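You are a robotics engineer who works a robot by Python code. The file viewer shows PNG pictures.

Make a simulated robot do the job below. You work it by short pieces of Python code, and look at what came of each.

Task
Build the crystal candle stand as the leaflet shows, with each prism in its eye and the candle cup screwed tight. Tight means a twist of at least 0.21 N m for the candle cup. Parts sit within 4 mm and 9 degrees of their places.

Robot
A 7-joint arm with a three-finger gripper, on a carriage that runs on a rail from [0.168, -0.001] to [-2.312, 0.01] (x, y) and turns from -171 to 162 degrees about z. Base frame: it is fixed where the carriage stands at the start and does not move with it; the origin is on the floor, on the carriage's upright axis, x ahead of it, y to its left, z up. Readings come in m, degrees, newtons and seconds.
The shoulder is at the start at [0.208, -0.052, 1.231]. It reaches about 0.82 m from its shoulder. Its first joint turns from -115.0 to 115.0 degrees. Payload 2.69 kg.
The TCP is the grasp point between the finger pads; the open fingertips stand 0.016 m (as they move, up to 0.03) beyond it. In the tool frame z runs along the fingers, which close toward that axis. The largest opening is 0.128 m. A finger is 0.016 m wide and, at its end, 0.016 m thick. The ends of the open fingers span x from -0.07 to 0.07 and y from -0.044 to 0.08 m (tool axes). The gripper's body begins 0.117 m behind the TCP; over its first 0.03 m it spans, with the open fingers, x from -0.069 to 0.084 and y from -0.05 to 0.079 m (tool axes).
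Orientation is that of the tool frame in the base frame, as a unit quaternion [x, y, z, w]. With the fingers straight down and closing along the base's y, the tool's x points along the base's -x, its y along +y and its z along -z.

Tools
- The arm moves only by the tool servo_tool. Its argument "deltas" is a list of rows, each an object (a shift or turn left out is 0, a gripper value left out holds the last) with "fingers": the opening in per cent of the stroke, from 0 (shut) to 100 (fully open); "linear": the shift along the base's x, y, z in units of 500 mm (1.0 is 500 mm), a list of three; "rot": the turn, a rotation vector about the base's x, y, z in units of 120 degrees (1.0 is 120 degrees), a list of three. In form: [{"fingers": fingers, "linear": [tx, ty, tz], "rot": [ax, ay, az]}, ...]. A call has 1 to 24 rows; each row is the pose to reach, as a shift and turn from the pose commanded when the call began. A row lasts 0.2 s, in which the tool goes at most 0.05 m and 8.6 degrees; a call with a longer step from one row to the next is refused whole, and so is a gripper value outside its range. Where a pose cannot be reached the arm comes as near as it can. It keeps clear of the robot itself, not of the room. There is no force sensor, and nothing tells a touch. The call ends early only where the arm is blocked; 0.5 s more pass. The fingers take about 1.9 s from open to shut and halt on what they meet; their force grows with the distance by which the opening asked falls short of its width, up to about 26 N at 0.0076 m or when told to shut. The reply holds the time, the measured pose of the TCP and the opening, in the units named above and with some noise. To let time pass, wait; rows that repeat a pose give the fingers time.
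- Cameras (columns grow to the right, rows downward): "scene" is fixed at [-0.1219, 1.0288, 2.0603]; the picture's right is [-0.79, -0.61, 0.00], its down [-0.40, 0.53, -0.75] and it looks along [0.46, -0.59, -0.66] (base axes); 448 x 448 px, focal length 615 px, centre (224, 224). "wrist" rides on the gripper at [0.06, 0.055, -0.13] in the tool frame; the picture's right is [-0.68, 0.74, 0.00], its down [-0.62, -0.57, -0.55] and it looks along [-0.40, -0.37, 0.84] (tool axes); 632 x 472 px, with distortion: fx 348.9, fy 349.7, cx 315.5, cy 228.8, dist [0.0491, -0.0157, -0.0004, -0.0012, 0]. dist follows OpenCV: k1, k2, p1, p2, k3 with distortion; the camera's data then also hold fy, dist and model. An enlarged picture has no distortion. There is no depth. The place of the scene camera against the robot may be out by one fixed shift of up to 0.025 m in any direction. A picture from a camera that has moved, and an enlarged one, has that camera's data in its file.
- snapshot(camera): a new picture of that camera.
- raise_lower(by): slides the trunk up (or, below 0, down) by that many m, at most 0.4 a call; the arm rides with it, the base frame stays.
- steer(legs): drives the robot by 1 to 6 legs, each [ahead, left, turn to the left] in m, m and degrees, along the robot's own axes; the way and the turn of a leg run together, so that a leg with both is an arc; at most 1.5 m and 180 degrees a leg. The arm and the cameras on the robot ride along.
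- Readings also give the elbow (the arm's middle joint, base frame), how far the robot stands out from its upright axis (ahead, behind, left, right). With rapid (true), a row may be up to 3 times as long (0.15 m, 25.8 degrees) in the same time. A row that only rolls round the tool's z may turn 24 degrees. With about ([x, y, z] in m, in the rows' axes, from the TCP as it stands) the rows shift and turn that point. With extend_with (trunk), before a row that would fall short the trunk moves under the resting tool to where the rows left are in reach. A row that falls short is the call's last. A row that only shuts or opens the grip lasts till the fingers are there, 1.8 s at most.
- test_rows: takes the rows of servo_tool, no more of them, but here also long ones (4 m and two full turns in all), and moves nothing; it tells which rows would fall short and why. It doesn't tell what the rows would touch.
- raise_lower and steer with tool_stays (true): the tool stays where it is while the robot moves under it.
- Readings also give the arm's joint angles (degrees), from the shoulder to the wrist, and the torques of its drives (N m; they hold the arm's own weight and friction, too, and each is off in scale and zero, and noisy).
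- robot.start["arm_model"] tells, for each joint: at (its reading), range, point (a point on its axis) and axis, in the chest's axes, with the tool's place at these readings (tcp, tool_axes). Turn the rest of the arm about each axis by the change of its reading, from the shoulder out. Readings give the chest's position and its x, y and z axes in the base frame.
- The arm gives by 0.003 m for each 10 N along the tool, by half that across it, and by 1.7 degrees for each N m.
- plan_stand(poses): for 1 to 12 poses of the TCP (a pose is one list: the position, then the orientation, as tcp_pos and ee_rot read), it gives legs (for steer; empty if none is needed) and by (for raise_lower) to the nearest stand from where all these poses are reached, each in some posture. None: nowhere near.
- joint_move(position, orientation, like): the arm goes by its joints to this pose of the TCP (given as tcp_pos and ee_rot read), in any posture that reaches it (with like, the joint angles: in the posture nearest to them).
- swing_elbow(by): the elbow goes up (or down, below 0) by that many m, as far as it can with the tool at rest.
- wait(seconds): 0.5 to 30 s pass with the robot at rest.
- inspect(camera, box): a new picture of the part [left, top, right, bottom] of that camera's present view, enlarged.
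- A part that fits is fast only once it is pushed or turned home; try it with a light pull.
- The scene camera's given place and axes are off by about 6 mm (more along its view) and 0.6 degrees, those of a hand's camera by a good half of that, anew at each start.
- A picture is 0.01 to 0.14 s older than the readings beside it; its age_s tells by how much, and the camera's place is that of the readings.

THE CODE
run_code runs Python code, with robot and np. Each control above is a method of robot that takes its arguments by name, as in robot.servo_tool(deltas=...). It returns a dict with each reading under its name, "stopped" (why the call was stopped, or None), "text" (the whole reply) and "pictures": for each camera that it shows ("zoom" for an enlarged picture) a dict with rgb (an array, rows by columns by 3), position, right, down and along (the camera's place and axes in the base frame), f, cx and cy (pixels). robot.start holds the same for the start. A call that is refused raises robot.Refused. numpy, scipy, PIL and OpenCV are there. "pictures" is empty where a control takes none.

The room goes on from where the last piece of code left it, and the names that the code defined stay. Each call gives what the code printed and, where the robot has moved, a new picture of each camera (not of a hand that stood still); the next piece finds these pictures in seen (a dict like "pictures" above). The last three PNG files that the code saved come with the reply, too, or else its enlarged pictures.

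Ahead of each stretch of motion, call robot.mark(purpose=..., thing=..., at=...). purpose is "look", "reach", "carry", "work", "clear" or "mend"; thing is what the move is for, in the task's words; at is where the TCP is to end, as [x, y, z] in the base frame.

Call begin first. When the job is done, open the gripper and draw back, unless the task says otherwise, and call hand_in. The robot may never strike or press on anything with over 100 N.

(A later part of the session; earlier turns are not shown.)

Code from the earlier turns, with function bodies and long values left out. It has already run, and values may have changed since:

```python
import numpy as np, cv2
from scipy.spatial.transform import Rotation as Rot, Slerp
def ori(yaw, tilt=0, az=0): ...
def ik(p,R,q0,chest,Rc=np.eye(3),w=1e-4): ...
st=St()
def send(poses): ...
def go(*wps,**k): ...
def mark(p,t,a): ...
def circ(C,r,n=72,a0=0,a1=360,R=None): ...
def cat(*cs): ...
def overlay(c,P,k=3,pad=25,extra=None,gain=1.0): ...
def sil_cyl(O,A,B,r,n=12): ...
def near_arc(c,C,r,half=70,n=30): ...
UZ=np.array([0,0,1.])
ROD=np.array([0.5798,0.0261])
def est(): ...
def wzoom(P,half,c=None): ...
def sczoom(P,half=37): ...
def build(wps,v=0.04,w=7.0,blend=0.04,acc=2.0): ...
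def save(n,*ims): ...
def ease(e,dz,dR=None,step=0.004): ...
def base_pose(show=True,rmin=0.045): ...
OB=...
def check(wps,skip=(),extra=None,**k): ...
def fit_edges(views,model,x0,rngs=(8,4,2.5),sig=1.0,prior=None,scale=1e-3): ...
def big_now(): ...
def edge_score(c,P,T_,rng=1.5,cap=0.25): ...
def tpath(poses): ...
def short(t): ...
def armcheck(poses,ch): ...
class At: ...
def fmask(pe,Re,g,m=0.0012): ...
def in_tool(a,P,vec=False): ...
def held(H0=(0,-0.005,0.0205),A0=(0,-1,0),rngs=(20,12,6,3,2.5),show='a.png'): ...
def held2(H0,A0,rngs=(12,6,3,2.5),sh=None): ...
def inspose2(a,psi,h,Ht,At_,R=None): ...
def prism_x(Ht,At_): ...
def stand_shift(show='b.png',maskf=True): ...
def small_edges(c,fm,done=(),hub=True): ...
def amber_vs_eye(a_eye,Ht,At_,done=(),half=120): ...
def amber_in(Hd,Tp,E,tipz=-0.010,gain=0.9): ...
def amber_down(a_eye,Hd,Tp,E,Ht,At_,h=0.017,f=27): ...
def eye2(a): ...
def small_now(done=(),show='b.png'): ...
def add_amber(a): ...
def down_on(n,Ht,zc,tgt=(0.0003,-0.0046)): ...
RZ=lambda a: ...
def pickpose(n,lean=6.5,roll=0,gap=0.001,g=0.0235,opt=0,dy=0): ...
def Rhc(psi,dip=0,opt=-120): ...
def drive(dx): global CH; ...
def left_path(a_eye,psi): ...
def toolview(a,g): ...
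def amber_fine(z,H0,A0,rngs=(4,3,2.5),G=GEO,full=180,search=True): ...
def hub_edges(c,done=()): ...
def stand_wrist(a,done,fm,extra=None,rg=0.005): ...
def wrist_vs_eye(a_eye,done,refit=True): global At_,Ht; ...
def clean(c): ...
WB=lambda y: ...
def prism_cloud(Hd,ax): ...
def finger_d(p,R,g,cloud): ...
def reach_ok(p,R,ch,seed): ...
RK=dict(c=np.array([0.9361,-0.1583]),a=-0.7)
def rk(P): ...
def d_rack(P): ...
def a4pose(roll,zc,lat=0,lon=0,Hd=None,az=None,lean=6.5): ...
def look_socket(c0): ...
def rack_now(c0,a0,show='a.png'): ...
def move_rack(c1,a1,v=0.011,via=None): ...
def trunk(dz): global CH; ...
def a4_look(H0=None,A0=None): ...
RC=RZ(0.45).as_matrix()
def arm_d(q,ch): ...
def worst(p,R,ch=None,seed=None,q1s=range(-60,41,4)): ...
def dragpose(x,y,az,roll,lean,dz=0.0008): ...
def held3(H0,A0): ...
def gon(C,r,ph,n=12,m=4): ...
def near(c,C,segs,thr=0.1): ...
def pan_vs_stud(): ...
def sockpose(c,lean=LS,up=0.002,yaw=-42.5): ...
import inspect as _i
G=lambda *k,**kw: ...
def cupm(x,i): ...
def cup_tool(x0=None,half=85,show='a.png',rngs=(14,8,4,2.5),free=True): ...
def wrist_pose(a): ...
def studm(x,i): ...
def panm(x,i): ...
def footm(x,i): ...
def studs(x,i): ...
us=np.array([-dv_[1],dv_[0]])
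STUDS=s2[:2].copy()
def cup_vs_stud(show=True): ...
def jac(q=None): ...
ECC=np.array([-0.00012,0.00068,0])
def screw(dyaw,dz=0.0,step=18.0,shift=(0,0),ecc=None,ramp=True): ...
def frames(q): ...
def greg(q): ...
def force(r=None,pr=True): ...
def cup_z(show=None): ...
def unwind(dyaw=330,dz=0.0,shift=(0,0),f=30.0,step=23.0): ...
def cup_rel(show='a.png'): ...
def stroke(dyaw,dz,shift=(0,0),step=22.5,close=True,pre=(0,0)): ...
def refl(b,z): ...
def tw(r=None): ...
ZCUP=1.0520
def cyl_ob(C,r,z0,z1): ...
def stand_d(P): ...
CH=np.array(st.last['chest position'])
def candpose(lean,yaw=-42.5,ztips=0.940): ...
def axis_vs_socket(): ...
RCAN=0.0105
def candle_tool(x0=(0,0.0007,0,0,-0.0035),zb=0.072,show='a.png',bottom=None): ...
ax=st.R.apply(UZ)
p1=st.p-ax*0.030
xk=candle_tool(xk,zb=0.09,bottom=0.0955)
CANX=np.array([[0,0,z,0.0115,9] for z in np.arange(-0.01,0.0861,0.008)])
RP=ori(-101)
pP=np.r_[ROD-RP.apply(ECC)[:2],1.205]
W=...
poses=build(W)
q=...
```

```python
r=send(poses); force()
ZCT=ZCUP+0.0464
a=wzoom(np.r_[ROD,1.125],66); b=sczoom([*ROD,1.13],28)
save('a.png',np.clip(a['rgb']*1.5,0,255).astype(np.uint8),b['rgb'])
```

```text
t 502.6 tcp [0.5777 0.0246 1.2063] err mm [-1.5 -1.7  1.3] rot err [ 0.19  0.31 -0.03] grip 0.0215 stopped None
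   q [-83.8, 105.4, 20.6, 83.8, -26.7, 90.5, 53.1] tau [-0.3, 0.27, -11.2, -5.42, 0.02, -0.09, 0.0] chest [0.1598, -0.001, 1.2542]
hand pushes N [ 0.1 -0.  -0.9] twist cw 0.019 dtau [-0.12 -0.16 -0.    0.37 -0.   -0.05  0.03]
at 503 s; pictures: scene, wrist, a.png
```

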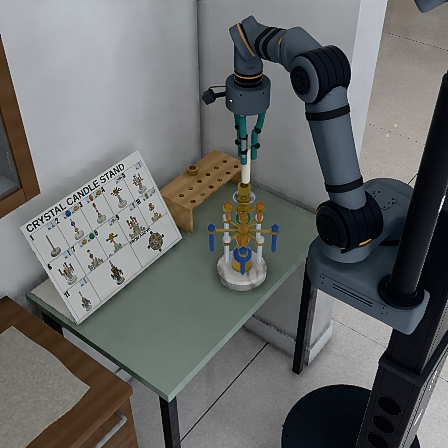

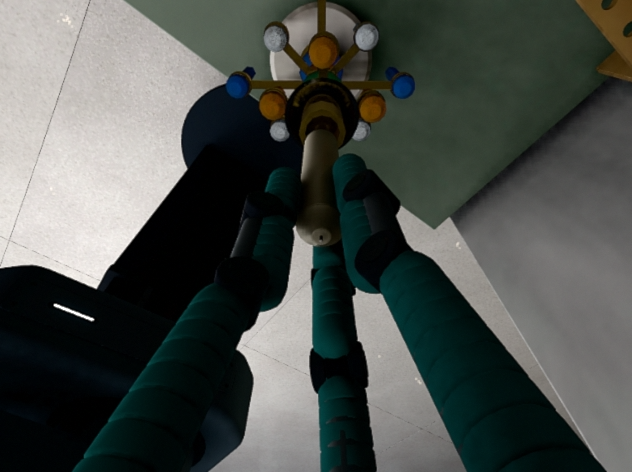

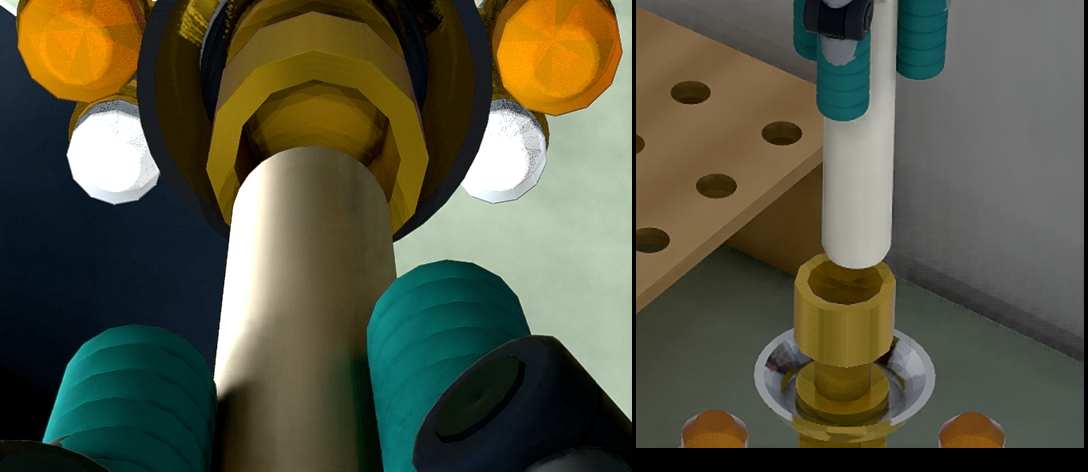

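```python
def shifted(c,d):
    c=dict(c); c['position']=np.array(c['position'])+d; return c
CPH=[None]
def candle_vs_cup(x0,seen_bottom=True,show=True):
    a=wzoom(np.r_[ROD,1.125],72); b=sczoom([*ROD,1.13],28); pw,Rw=wrist_pose(a); fm=fmask(pw,Rw,st.last['grip_width'],0.0015); vs=[]; ov=[]
    B0=np.array(x0[:3]); sp=np.array([B0+UZ*z for z in np.arange(0.004,0.09,0.003)])
    def hid(c,P):
        o=c['position']; d=P-o; L=np.linalg.norm(d); d/=L; t=(sp-o)@d; return np.any((t<L)&(np.linalg.norm(sp-o-np.outer(t,d),axis=1)<0.0135))
    for c in (a,b):
        dd=c['position'][:2]-ROD; dd/=np.linalg.norm(dd)
        def m0(x):
            C=np.r_[x[:2],ZCT]; ph=np.degrees(x[2]*30); return cat(G(C,0.016,ph),G(C,0.0119,ph),G(C-UZ*0.0221,0.016,ph))
        P,_=m0([*ROD,np.radians(CPH[0] or 0)/30]); n=len(P)//3
        ok=np.array([fm(c,p,None) and not hid(c,p) for p in P])&((np.arange(len(P))<2*n)|((P[:,:2]-ROD)@dd>0.006)); m=lambda x,i: tuple(q[ok] for q in m0(x))
        phs=np.arange(-14,16,2.0) if CPH[0] is None else [CPH[0]]
        _,dx,dy,ph=max((edge_score(c,*m([ROD[0]+dx,ROD[1]+dy,np.radians(ph)/30],0),2,0.3),dx,dy,ph) for dx in np.arange(-0.002,0.0021,0.0005) for dy in np.arange(-0.002,0.0021,0.0005) for ph in phs)
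        x,e=fit_edges([c],m,[ROD[0]+dx,ROD[1]+dy,np.radians(ph)/30],rngs=(6,4,2.5)); CPH[0]=np.degrees(x[2]*30); print('cup',x[:2].round(4),'phase',round(CPH[0],1),round(e,2))
        vs.append(shifted(c,np.r_[ROD-x[:2],0])); ov.append(m([*ROD,x[2]],0)[0])
    def axp(x,h): return np.array([x[0]+x[3]*20*h,x[1]+x[4]*20*h,x[2]+h])
    h0=max(0.001,ZCT+0.012-B0[2]) if not seen_bottom else 0.001
    def c0(x,i):
        c=vs[i]; L=[sil_cyl(c['position'],axp(x,h0),axp(x,0.092),RCAN,45)]
        if seen_bottom:
            an=np.degrees(np.arctan2(*(c['position'][:2]-ROD)[::-1])); n=axp(x,1)-axp(x,0); Rr=Rot.align_vectors([n],[UZ])[0]; L.append(circ(axp(x,0),RCAN,30,an-75,an+75,R=Rr))
        return cat(*L)
    oks=[np.array([fm(c,p,None) for p in c0(x0,i)[0]]) for i,c in enumerate(vs)]; m=lambda x,i: tuple(q[oks[i]] for q in c0(x,i))
    x=np.array(x0,float)
    for u_,i in ((us,1),(np.array([-0.59,0.81]),0)):
        _,s_=max((edge_score(vs[i],*m(x+np.r_[u_*s_,0,0,0],i),2,0.4),s_) for s_ in np.arange(-0.005,0.0051,0.0003)); x[:2]+=u_*s_
    if seen_bottom:
        _,s_=max((edge_score(vs[1],*m(x+[0,0,s_,0,0],1),2,0.4),s_) for s_ in np.arange(-0.005,0.0051,0.0003)); x[2]+=s_
    x,e=fit_edges(vs,m,x,rngs=(10,6,4,2.5),prior=None if seen_bottom else (lambda y:np.r_[(y[2]-x0[2])/0.0001]))
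    print('candle foot - cup axis mm',((x[:2]-ROD)*1000).round(2),'z',x[2].round(4),'above mouth',round((x[2]-ZCT)*1000,1),'lean deg',np.degrees(x[3:]*20).round(2),round(e,2),'cmd z - foot',round(st.p[2]-x[2],4))
    if show: save('a.png',*[overlay(vs[i],np.vstack([ov[i],m(x,i)[0]]),2 if i==0 else 3,pad=25,gain=1.5) for i in range(2)])
    return x
xn=candle_vs_cup(np.r_[ROD+[-0.003,-0.002],1.1125,0,0])
```

```text
cup [0.5809 0.0262] phase 9.6 0.22
cup [0.5788 0.0264] phase 9.3 0.1
candle foot - cup axis mm [-3.52 -1.07] z 1.1126 above mouth 14.2 lean deg [0.12 0.41] 0.25 cmd z - foot 0.0924
at 503 s; pictures: a.png
```

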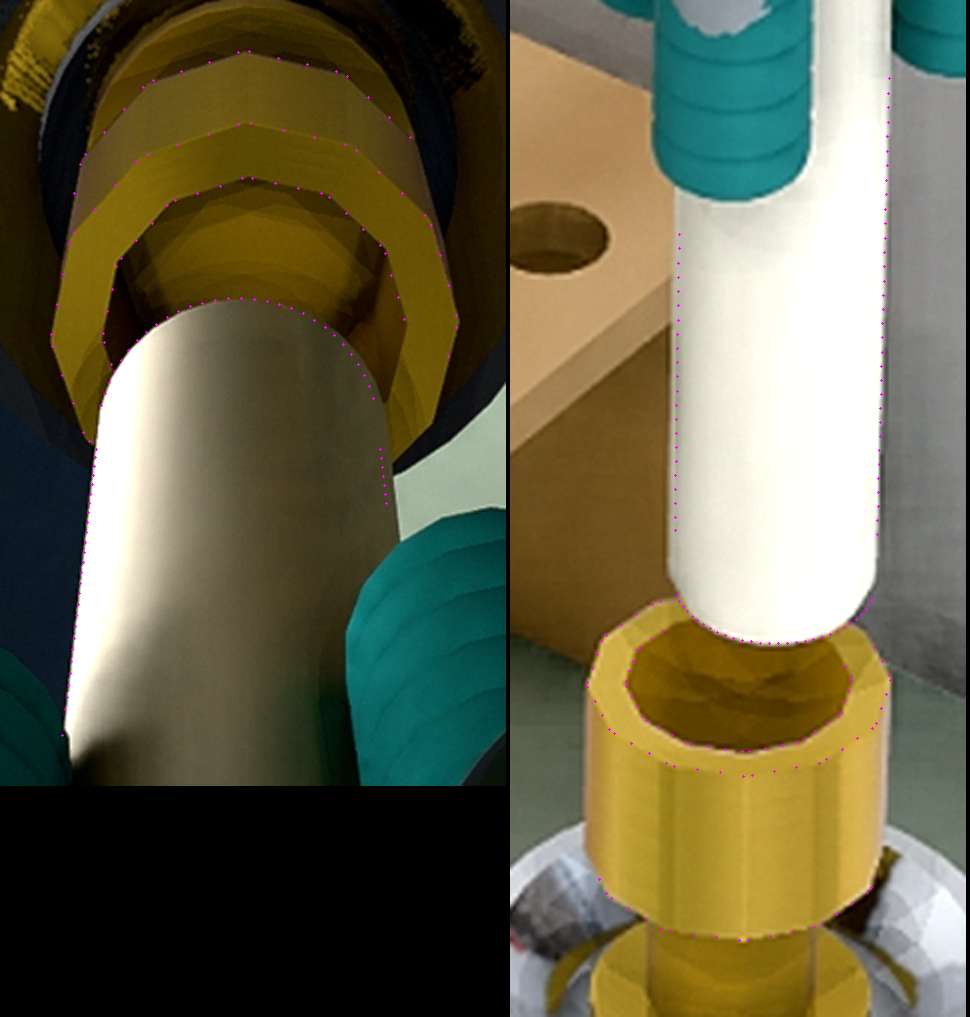

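```python
b=sczoom([*ROD,1.125],16)
xr,e=fit_edges([b],lambda x,i: sil_cyl(b['position'],np.r_[ROD+us*x[0],1.120],np.r_[ROD+us*x[1],1.148],x[2],20),[-0.004,-0.0036,0.011],rngs=(10,6,3)); print(xr,e)
save('b.png',cv2.resize(b['rgb'],None,fx=2,fy=2))
RCAN=float(xr[2])
src=_i.getsource(candle_vs_cup).replace("circ(axp(x,0),RCAN,30,an-75,an+75,R=Rr)","circ(axp(x,0),RFOOT,30,an-50,an+50,R=Rr)").replace("else 0.001","else 0.001").replace("if not seen_bottom else 0.001","if not seen_bottom else 0.005")
RFOOT=RCAN-0.0012
exec(src)
xn=candle_vs_cup(xn)
```

```text
[-0.0039 -0.0037  0.0109] 0.16900839634583614
cup [0.5809 0.0261] phase 9.7 0.24
cup [0.5788 0.0264] phase 9.4 0.1
candle foot - cup axis mm [-2.94 -1.03] z 1.1116 above mouth 13.2 lean deg [-0.05  0.17] 0.1 cmd z - foot 0.0934
at 503 s; pictures: b.png, a.png
```

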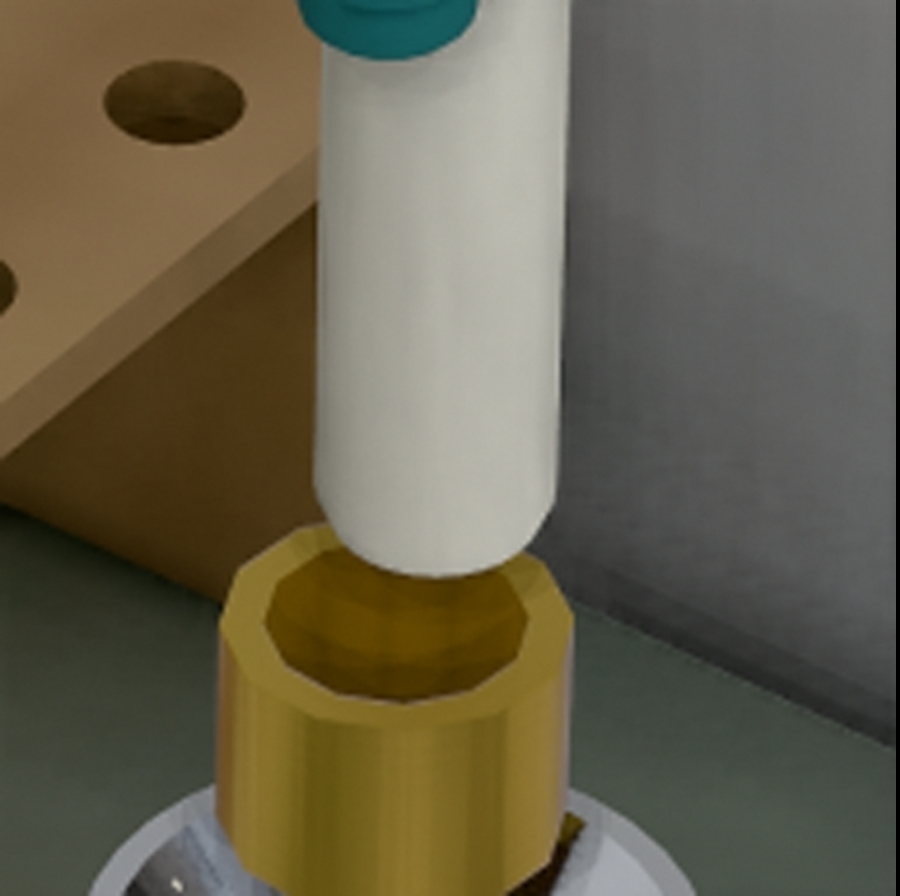

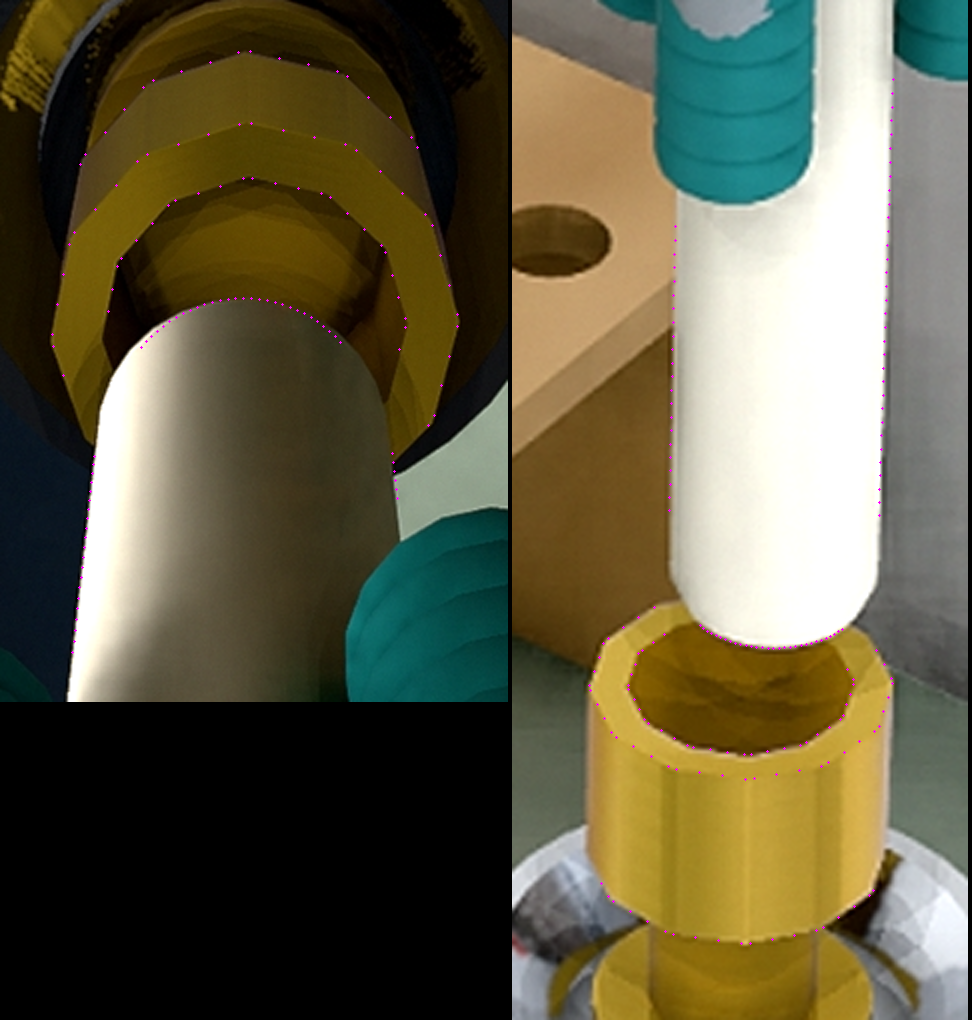

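```python
p1=st.p+[0.0023,0.0006,-0.0105]
r=go((p1,None,None,0.006),acc=1.0); force()
xn=candle_vs_cup(np.r_[ROD,xn[2]-0.0112,0,0])
```

```text
t 503.5 tcp [0.5805 0.0259 1.197 ] err mm [-1.  -1.   2.5] rot err [ 0.19  0.31 -0.03] grip 0.0215 stopped None
   q [-84.4, 105.6, 21.8, 84.6, -25.7, 88.1, 54.4] tau [-0.55, 0.96, -11.81, -5.45, 0.08, -0.08, 0.0] chest [0.1598, -0.001, 1.2542]
hand pushes N [ 0.1  0.  -0.2] twist cw 0.024 dtau [-0.37  0.53 -0.41  0.3   0.05 -0.04  0.03]
cup [0.5799 0.0269] phase 9.5 0.18
cup [0.5787 0.0264] phase 8.9 0.13
candle foot - cup axis mm [ 0.52 -0.28] z 1.1014 above mouth 3.0 lean deg [-0.15  0.2 ] 0.23 cmd z - foot 0.0931
at 504 s; pictures: scene, wrist, a.png
```

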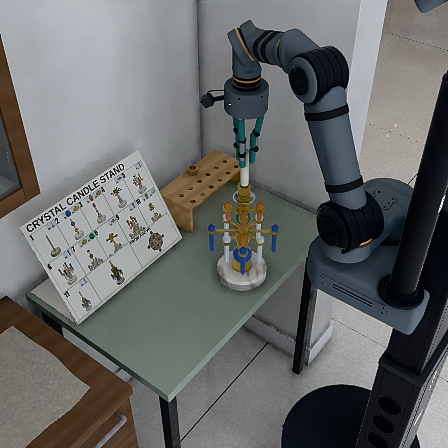

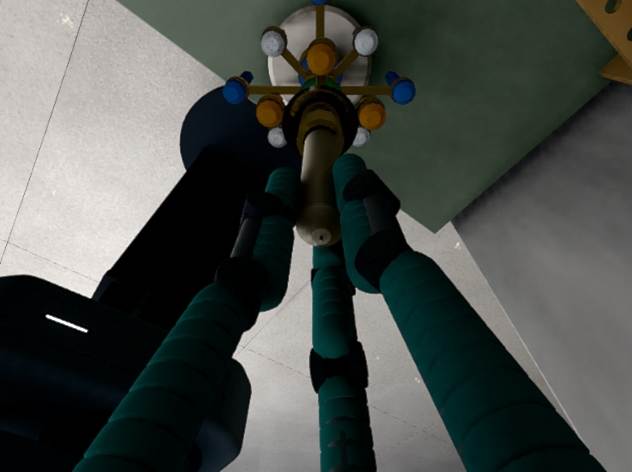

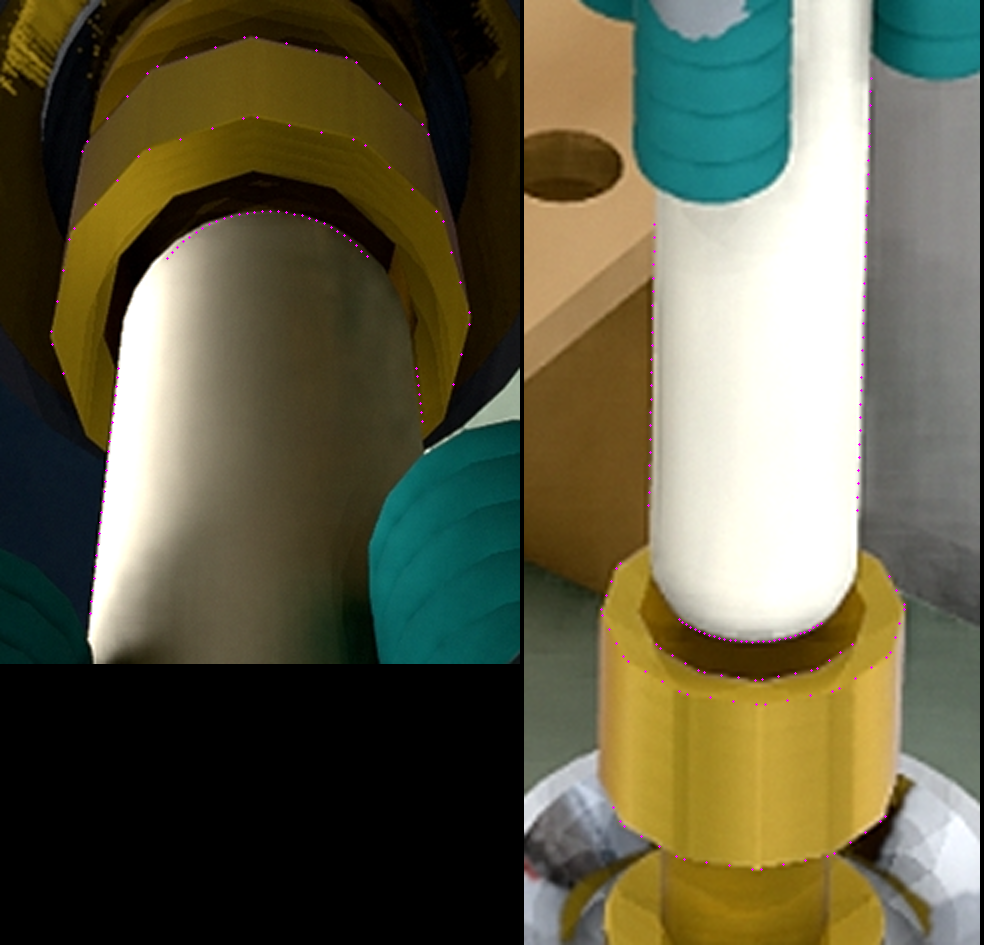

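```python
r=ease((xn[:2]-ROD)*0.8,0.014,step=0.0035); force()
xn=candle_vs_cup(np.r_[ROD,xn[2]-0.014,0,0],seen_bottom=False)
```

```text
t 505.0 tcp [0.5808 0.0277 1.1813] err mm [-0.2  0.5  0.8] rot err [ 0.19  0.31 -0.03] grip 0.0215 stopped None
   q [-85.7, 106.6, 22.9, 86.5, -24.2, 84.3, 56.2] tau [-0.08, 0.14, -11.64, -5.73, 0.04, -0.02, -0.05] chest [0.1599, -0.001, 1.2542]
hand pushes N [-0.   0.1  0.2] twist cw -0.025 dtau [ 0.1  -0.29 -0.07 -0.03  0.01  0.02 -0.02]
cup [0.5804 0.0273] phase 9.6 0.12
cup [0.5787 0.0264] phase 9.2 0.27
candle foot - cup axis mm [0.15 1.01] z 1.0874 above mouth -11.0 lean deg [0.35 0.03] 0.16 cmd z - foot 0.0931
at 505 s; pictures: scene, wrist, a.png
```

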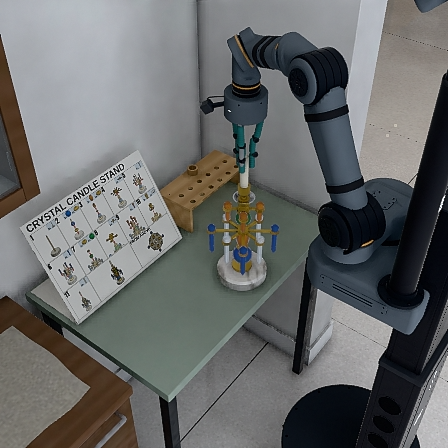

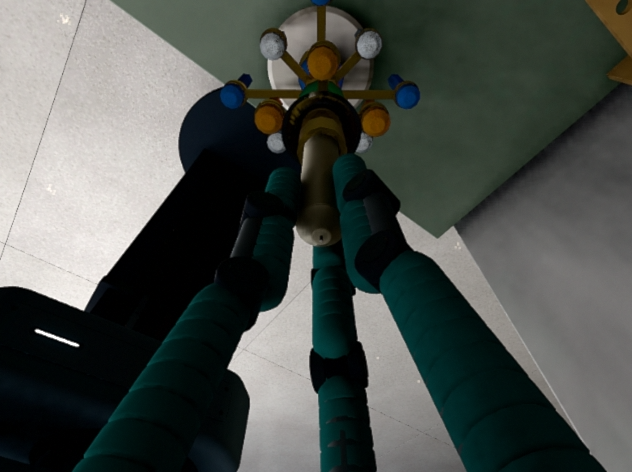

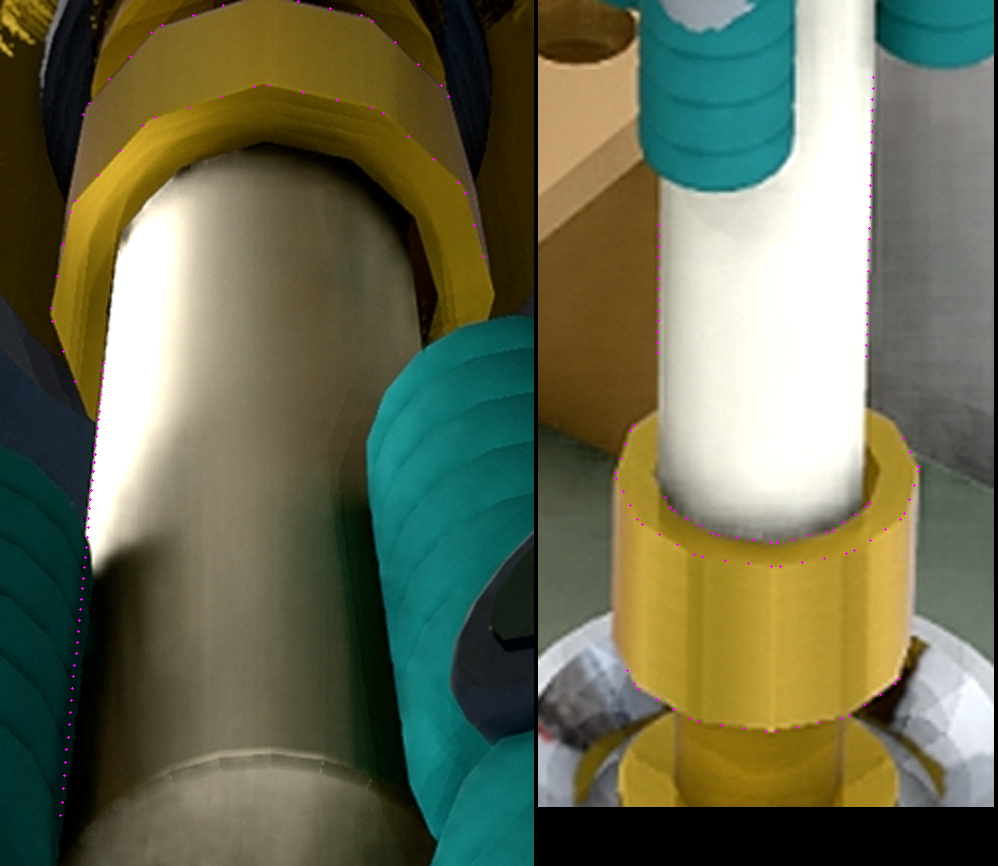

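```python
r=send([(st.p+[-0.0001,-0.0007,-0.003],st.R,st.f),(st.p+[-0.0002,-0.0008,-0.0065],st.R,st.f),(st.p+[-0.0002,-0.0008,-0.009],st.R,st.f)]); force()
xn=candle_vs_cup(np.r_[ROD,xn[2]-0.009,0,0],seen_bottom=False)
```

```text
t 505.9 tcp [0.5819 0.0268 1.1727] err mm [1.1 0.4 1.2] rot err [ 0.28  0.38 -0.03] grip 0.0215 stopped None
   q [-85.9, 106.9, 23.8, 87.1, -23.6, 82.5, 56.7] tau [0.56, 0.54, -11.87, -6.02, 0.08, -0.12, -0.07] chest [0.1599, -0.001, 1.2542]
hand pushes N [ 0.4 -0.   0.6] twist cw -0.029 dtau [ 0.74  0.11 -0.16 -0.36  0.06 -0.08 -0.04]
cup [0.5803 0.0252] phase 9.5 0.11
cup [0.5787 0.0264] phase 9.4 0.22
candle foot - cup axis mm [ 0.94 -0.18] z 1.0784 above mouth -20.0 lean deg [0.33 0.22] 0.1 cmd z - foot 0.0931
at 506 s; pictures: scene, wrist, a.png
```

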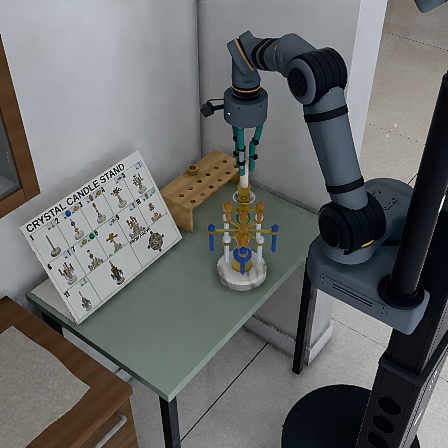

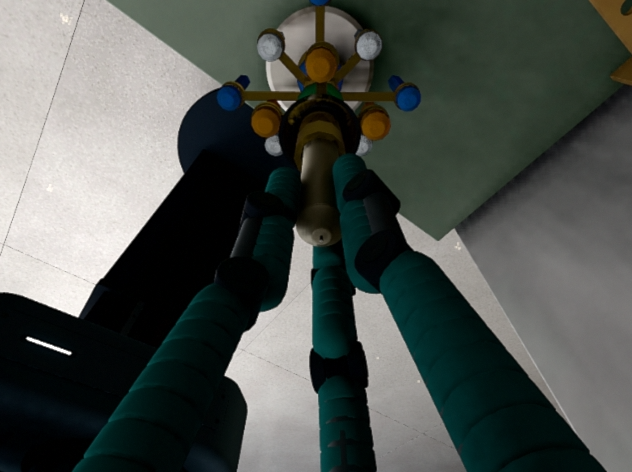

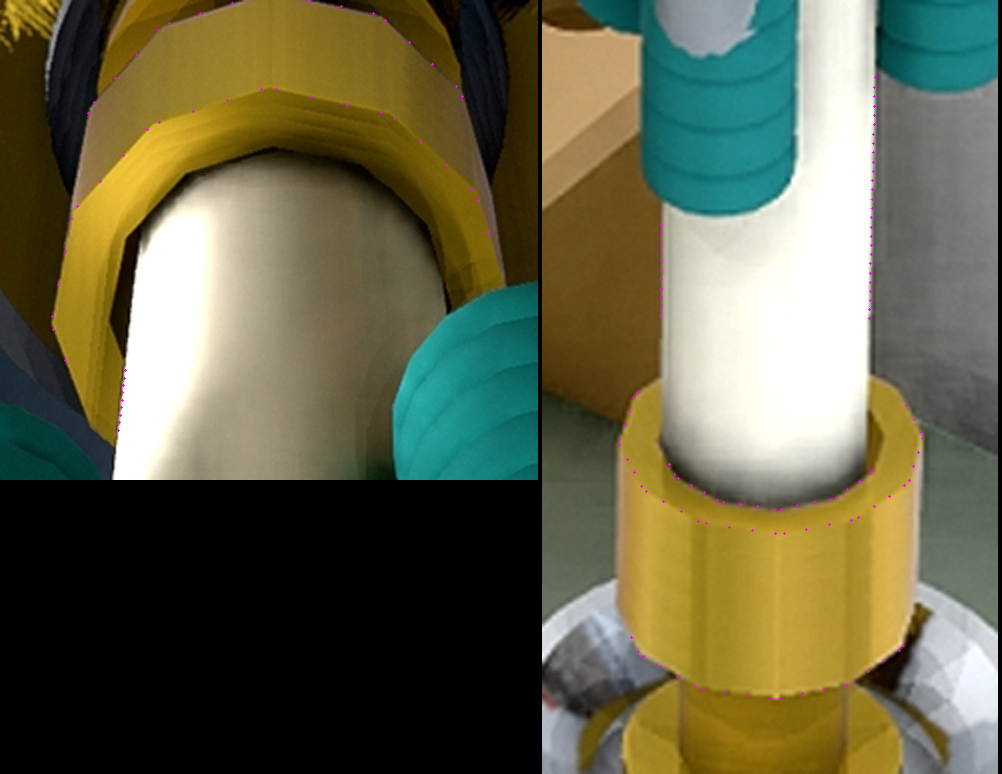

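```python
r=send([(st.p+[-0.0005,0.0001,-0.0018],st.R,st.f),(st.p+[-0.0007,0.0001,-0.0035],st.R,st.f)]); force()
xn=candle_vs_cup(np.r_[ROD,xn[2]-0.002,0,0],seen_bottom=False)
print(est()[0])
```

```text
t 506.5 tcp [0.5817 0.0261 1.1722] err mm [ 1.6 -0.4  4.2] rot err [ 0.18  0.15 -0.03] grip 0.0215 stopped None
   q [-86.4, 107.3, 23.8, 87.6, -23.2, 81.6, 57.2] tau [0.4, 0.54, -9.72, -4.97, 0.05, -0.06, -0.07] chest [0.1594, -0.001, 1.2543]
hand pushes N [ 0.2 -0.  -4.3] twist cw -0.029 dtau [ 0.58  0.11  1.99  0.68  0.02 -0.02 -0.04]
cup [0.5797 0.0262] phase 9.4 0.09
cup [0.5787 0.0264] phase 9.3 0.25
candle foot - cup axis mm [0.6  0.07] z 1.0764 above mouth -22.0 lean deg [0.11 0.43] 0.09 cmd z - foot 0.0916
[0.5807 0.0261 1.1712]
at 507 s; pictures: scene, wrist, a.png
```

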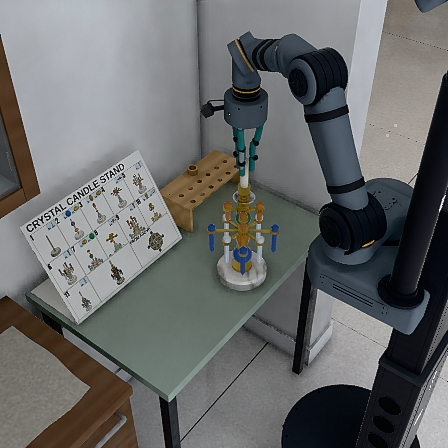

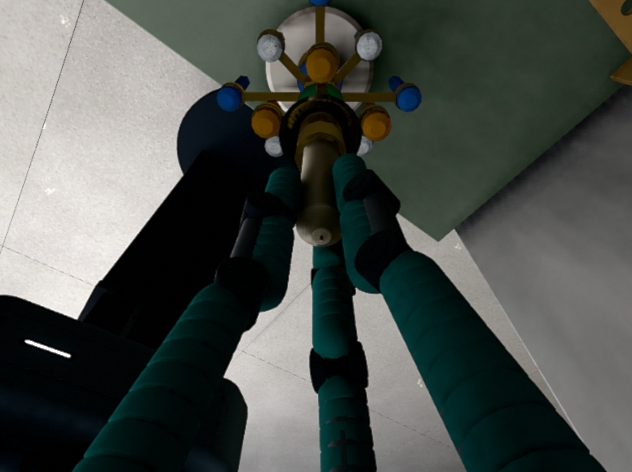

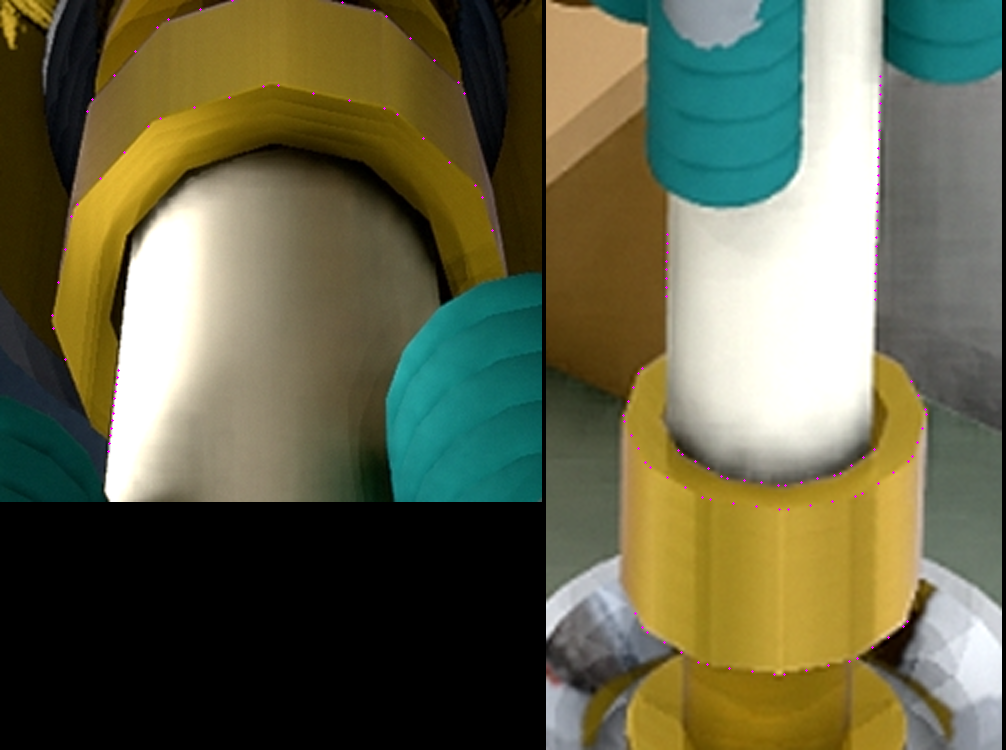

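```python
def hand_over_cup():
    # height of the hand over the cup's mouth, from the wrist picture, and the candle's top in the scene picture
    b=sczoom([*ROD,1.15],25); return b
z_before=est()[0][2]
mark('work','candle',st.p-[0,0,0.003])
r=send([(st.p+[-0.0002,0,-0.0015],st.R,st.f),(st.p+[-0.0003,0,-0.003],st.R,st.f)]); force()
print('sank mm',(z_before-est()[0][2])*1000)
a=wzoom(np.r_[ROD,1.16],85); b=sczoom([*ROD,1.14],28); save('a.png',np.clip(a['rgb']*1.6,0,255).astype(np.uint8),b['rgb']); APRESS=a
```

```text
t 507.1 tcp [0.5815 0.0258 1.1721] err mm [ 1.7 -0.7  7.1] rot err [ 0.09  0.07 -0.03] grip 0.0215 stopped None
   q [-86.4, 107.4, 23.8, 87.7, -23.1, 81.4, 57.2] tau [-0.52, 0.73, -7.07, -2.58, 0.0, -0.18, -0.01] chest [0.1589, -0.0018, 1.2553]
hand pushes N [  0.3  -0.2 -13.2] twist cw 0.011 dtau [-0.34  0.3   4.64  3.07 -0.03 -0.14  0.02]
sank mm -0.401095446158406
at 507 s; pictures: scene, wrist, a.png
```

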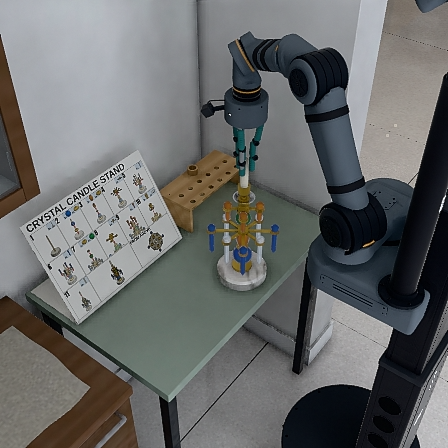

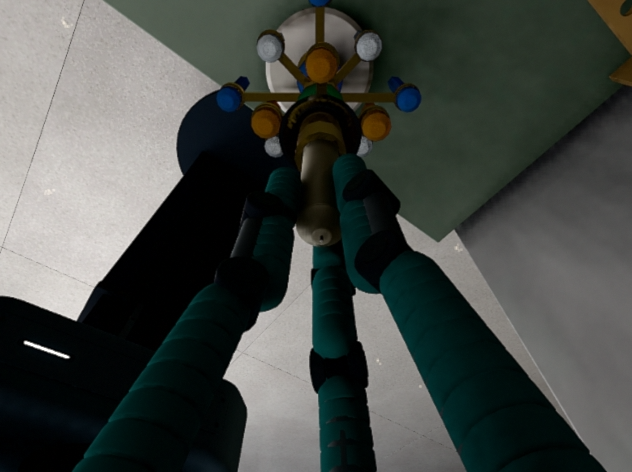

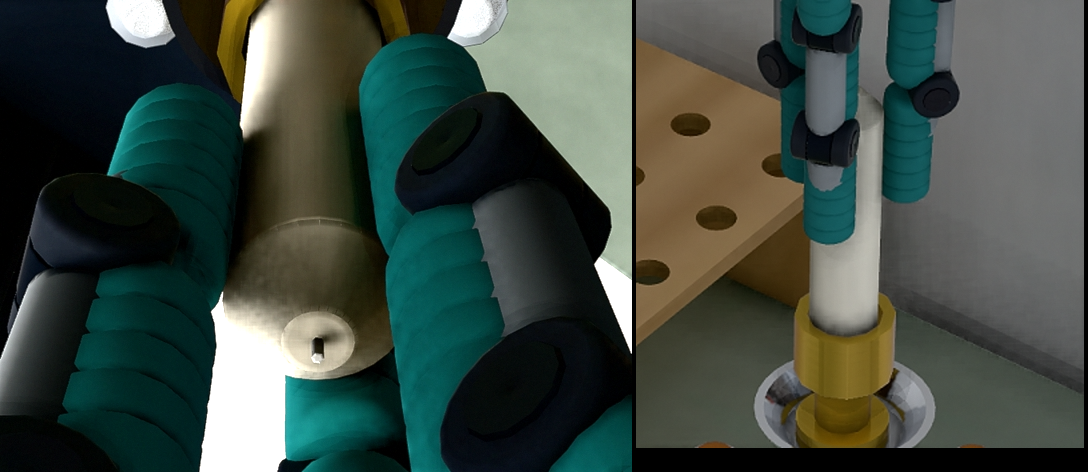

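```python
OB['candle']=cyl_ob(ROD,0.011,1.076,1.190)
pn=st.p+[0,0,0.0045]; pE=np.array([0.50,-0.045,1.30])
W=[(pn+[0,0,0.075],st.R,None,0.025,0.02),(pE,st.R,45,0.035)]
with At(pn,st.R,34): check(W); poses=build(W)
print(short(tpath([(p,R) for p,R,f in poses])))
q=np.array(st.last['joint angles'])
for p,R,f in poses[::2]+[poses[-1]]:
    q,e1,e2=ik(p,R,q,CH,RC); print(p.round(3),q.round(0),round(e1*1000,1),arm_d(q,CH))
armcheck([(p,R) for p,R,f in poses[::3]+[poses[-1]]],CH)
```

```text
clearance [(11.1, 'candle', 0, [0.58, 0.026, 1.175]), (47.7, 'cup', 0, [0.58, 0.026, 1.175])]
every row is in reach
[0.58  0.026 1.175] [-87. 107.  23.  88. -24.  82.  57.] 0.0 218
[0.58  0.026 1.216] [-83. 104.  19.  83. -28.  92.  53.] 0.0 259
[0.564 0.012 1.256] [-78. 103.  15.  80. -32. 102.  45.] 0.0 262
[ 0.521 -0.026  1.285] [-75. 110.   9.  81. -35. 109.  31.] 0.0 252
[ 0.5   -0.045  1.3  ] [-72. 113.   7.  80. -37. 113.  24.] 0.0 245
[ 0.5   -0.045  1.3  ] [-72. 113.   7.  80. -37. 113.  24.] 0.0 245
worst elbow-wall mm [281, 280, 288, 297]
at 507 s; pictures: scene, wrist
```

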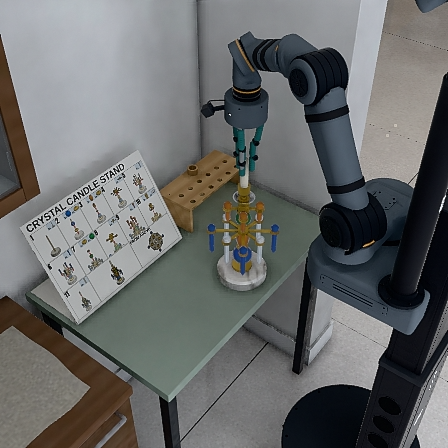

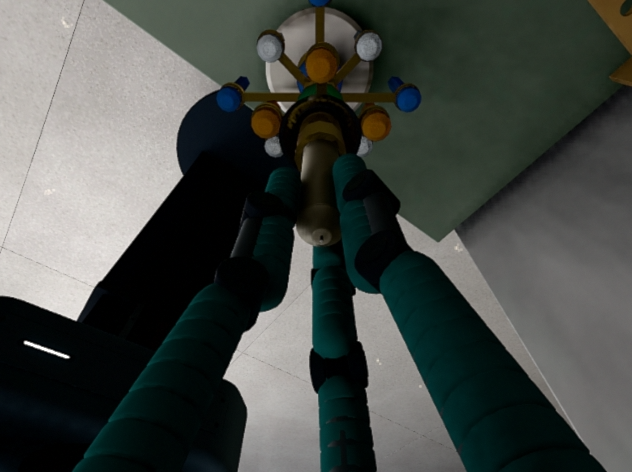

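```python
mark('clear','candle',pE)
r=send([(pn,st.R,st.f),(pn,st.R,34.0)])
r=go(*W)
b1=sczoom([*ROD,1.12],37); b2=sczoom([*ROD,0.98],45); b3=sczoom([*ROD,0.86],45)
save('a.png',*[cv2.resize(x_['rgb'],None,fx=1.4,fy=1.4) for x_ in (b1,b2,b3)])
base_pose(show=False); print(big_now()[0]); cup_z(None); x=rack_now(RK['c'].copy(),RK['a'],show='b.png')
```

```text
t 508.0 tcp [0.5797 0.0268 1.1708] err mm [-0.1  0.3  1.3] rot err [ 0.09  0.07 -0.03] grip 0.0431 stopped None
   q [-86.5, 107.6, 23.6, 88.0, -22.9, 81.0, 57.3] tau [0.07, 0.29, -11.58, -5.61, -0.02, 0.02, -0.04] chest [0.1593, -0.0008, 1.2535]
t 510.8 tcp [ 0.5004 -0.0445  1.3   ] err mm [0.4 0.5 0. ] rot err [0.09 0.07 0.29] grip 0.0574 stopped None
   q [-72.7, 113.0, 8.2, 79.2, -37.3, 113.3, 23.7] tau [0.23, 0.19, -8.8, -5.61, -0.05, 0.06, -0.07] chest [0.1595, 0.001, 1.2558]
base shift mm [0.064  0.0433] turn 0.0 0.2215428647192259
big hub [0.5796 0.0263] yaw 36.68 0.55
36.683886598720086
foot z 1.05196 side -0.07 0.23 pan moved [-0.36  0.29]
socket [ 0.9084 -0.1583] turn 0.16 from the start mm [-29.9  -0.5] 0.08
at 511 s; pictures: scene, wrist, a.png, b.png
```

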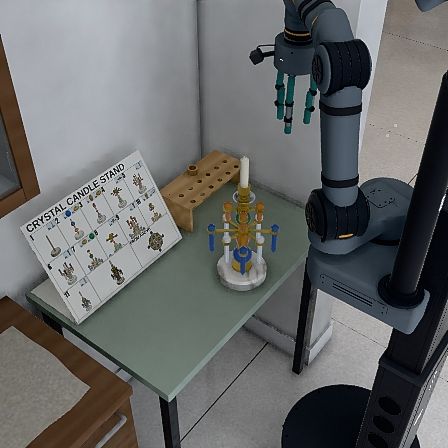

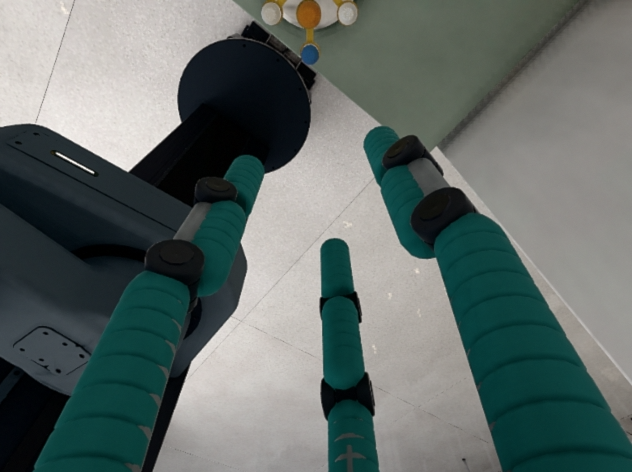

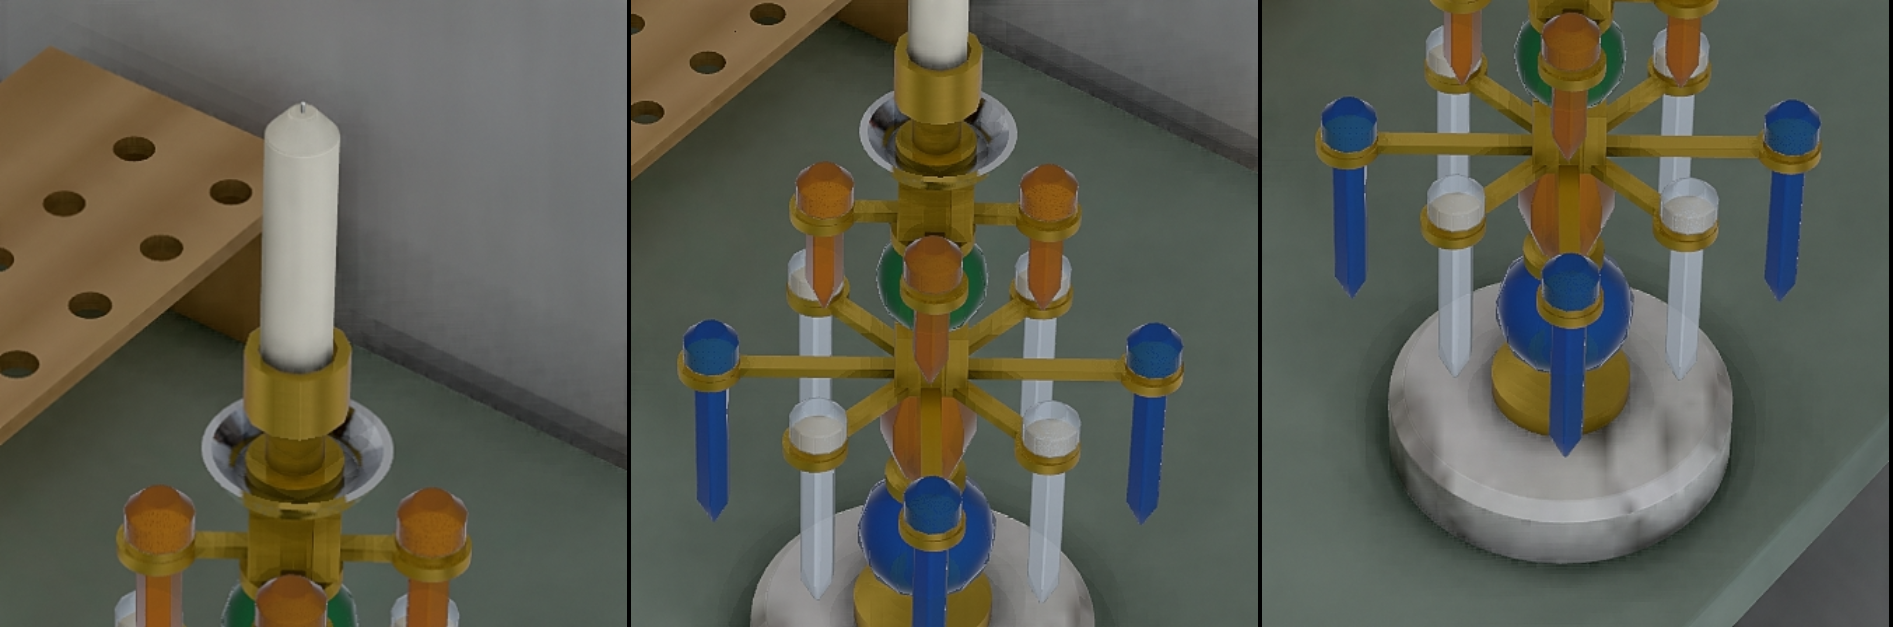

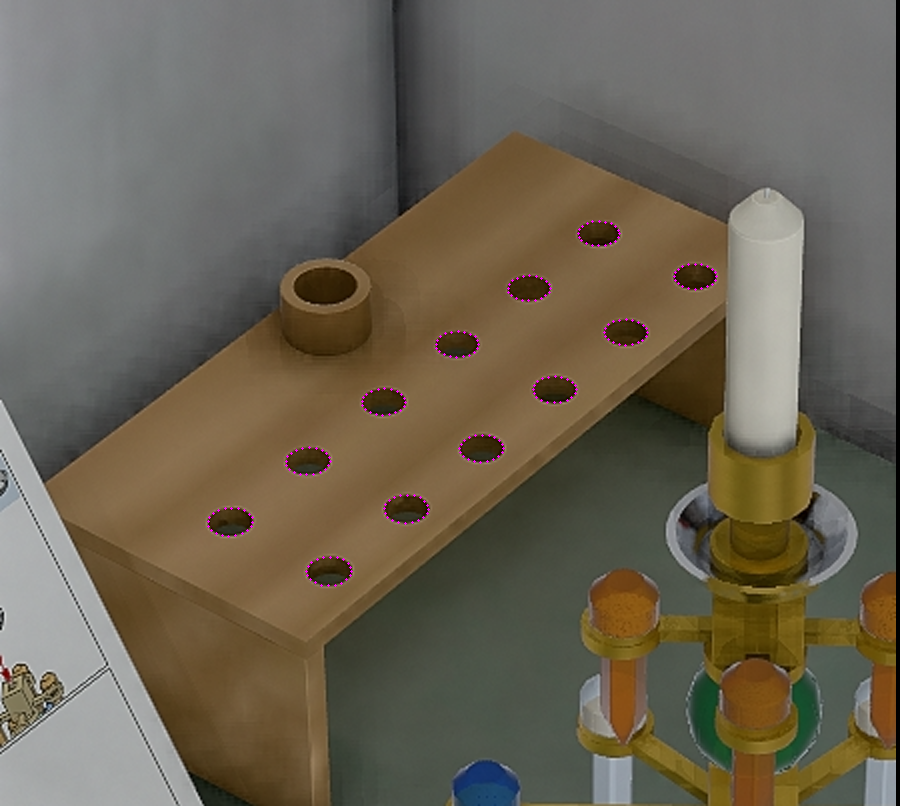

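```python
b=sczoom([*ROD,1.135],30)
m=lambda x,i: cat(sil_cyl(b['position'],np.r_[STUDS+us*x[0],1.112],np.r_[STUDS+us*x[1],1.172],0.0109,30),near_arc(b,np.r_[STUDS+us*x[1],x[2]],0.0109,70,24))
x,e=fit_edges([b],m,[0,0,1.1755],rngs=(8,4,2.5)); print('candle side offsets mm',x[:2]*1000,'lean',np.degrees((x[1]-x[0])/0.06),'shoulder z',x[2],e)
P,_=G(np.r_[STUDS,ZCT],0.016,9.4); dd=b['position'][:2]-ROD; dd/=np.linalg.norm(dd); ok=(P[:,:2]-STUDS)@dd>-0.004
m2=lambda x,i: cat(tuple(q[ok] for q in G(np.r_[x[:2],ZCT],0.016,np.degrees(x[2]*30))),tuple(q[ok] for q in G(np.r_[x[:2],ZCT-0.0221],0.016,np.degrees(x[2]*30))))
x2,e=fit_edges([b],m2,[*STUDS,np.radians(9.4)/30],rngs=(4,2.5)); print('cup phase',np.degrees(x2[2]*30),'(9.5 when tightened)',x2[:2])
save('a.png',overlay(b,np.vstack([m(x,0)[0],m2(x2,0)[0]]),2,pad=60,gain=1.1))
s0=robot.start['pictures']['scene']['rgb']; s1=robot.snapshot(camera='scene')['pictures']['scene']['rgb']
save('b.png',cv2.resize(s0,None,fx=2,fy=2),cv2.resize(s1,None,fx=2,fy=2))
```

```text
candle side offsets mm [0.3765 0.2963] lean -0.0766089279112084 shoulder z 1.170402588042118 0.11298562253352383
cup phase 9.521611658952143 (9.5 when tightened) [0.5788 0.0263]
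at 511 s; pictures: a.png, b.png
```

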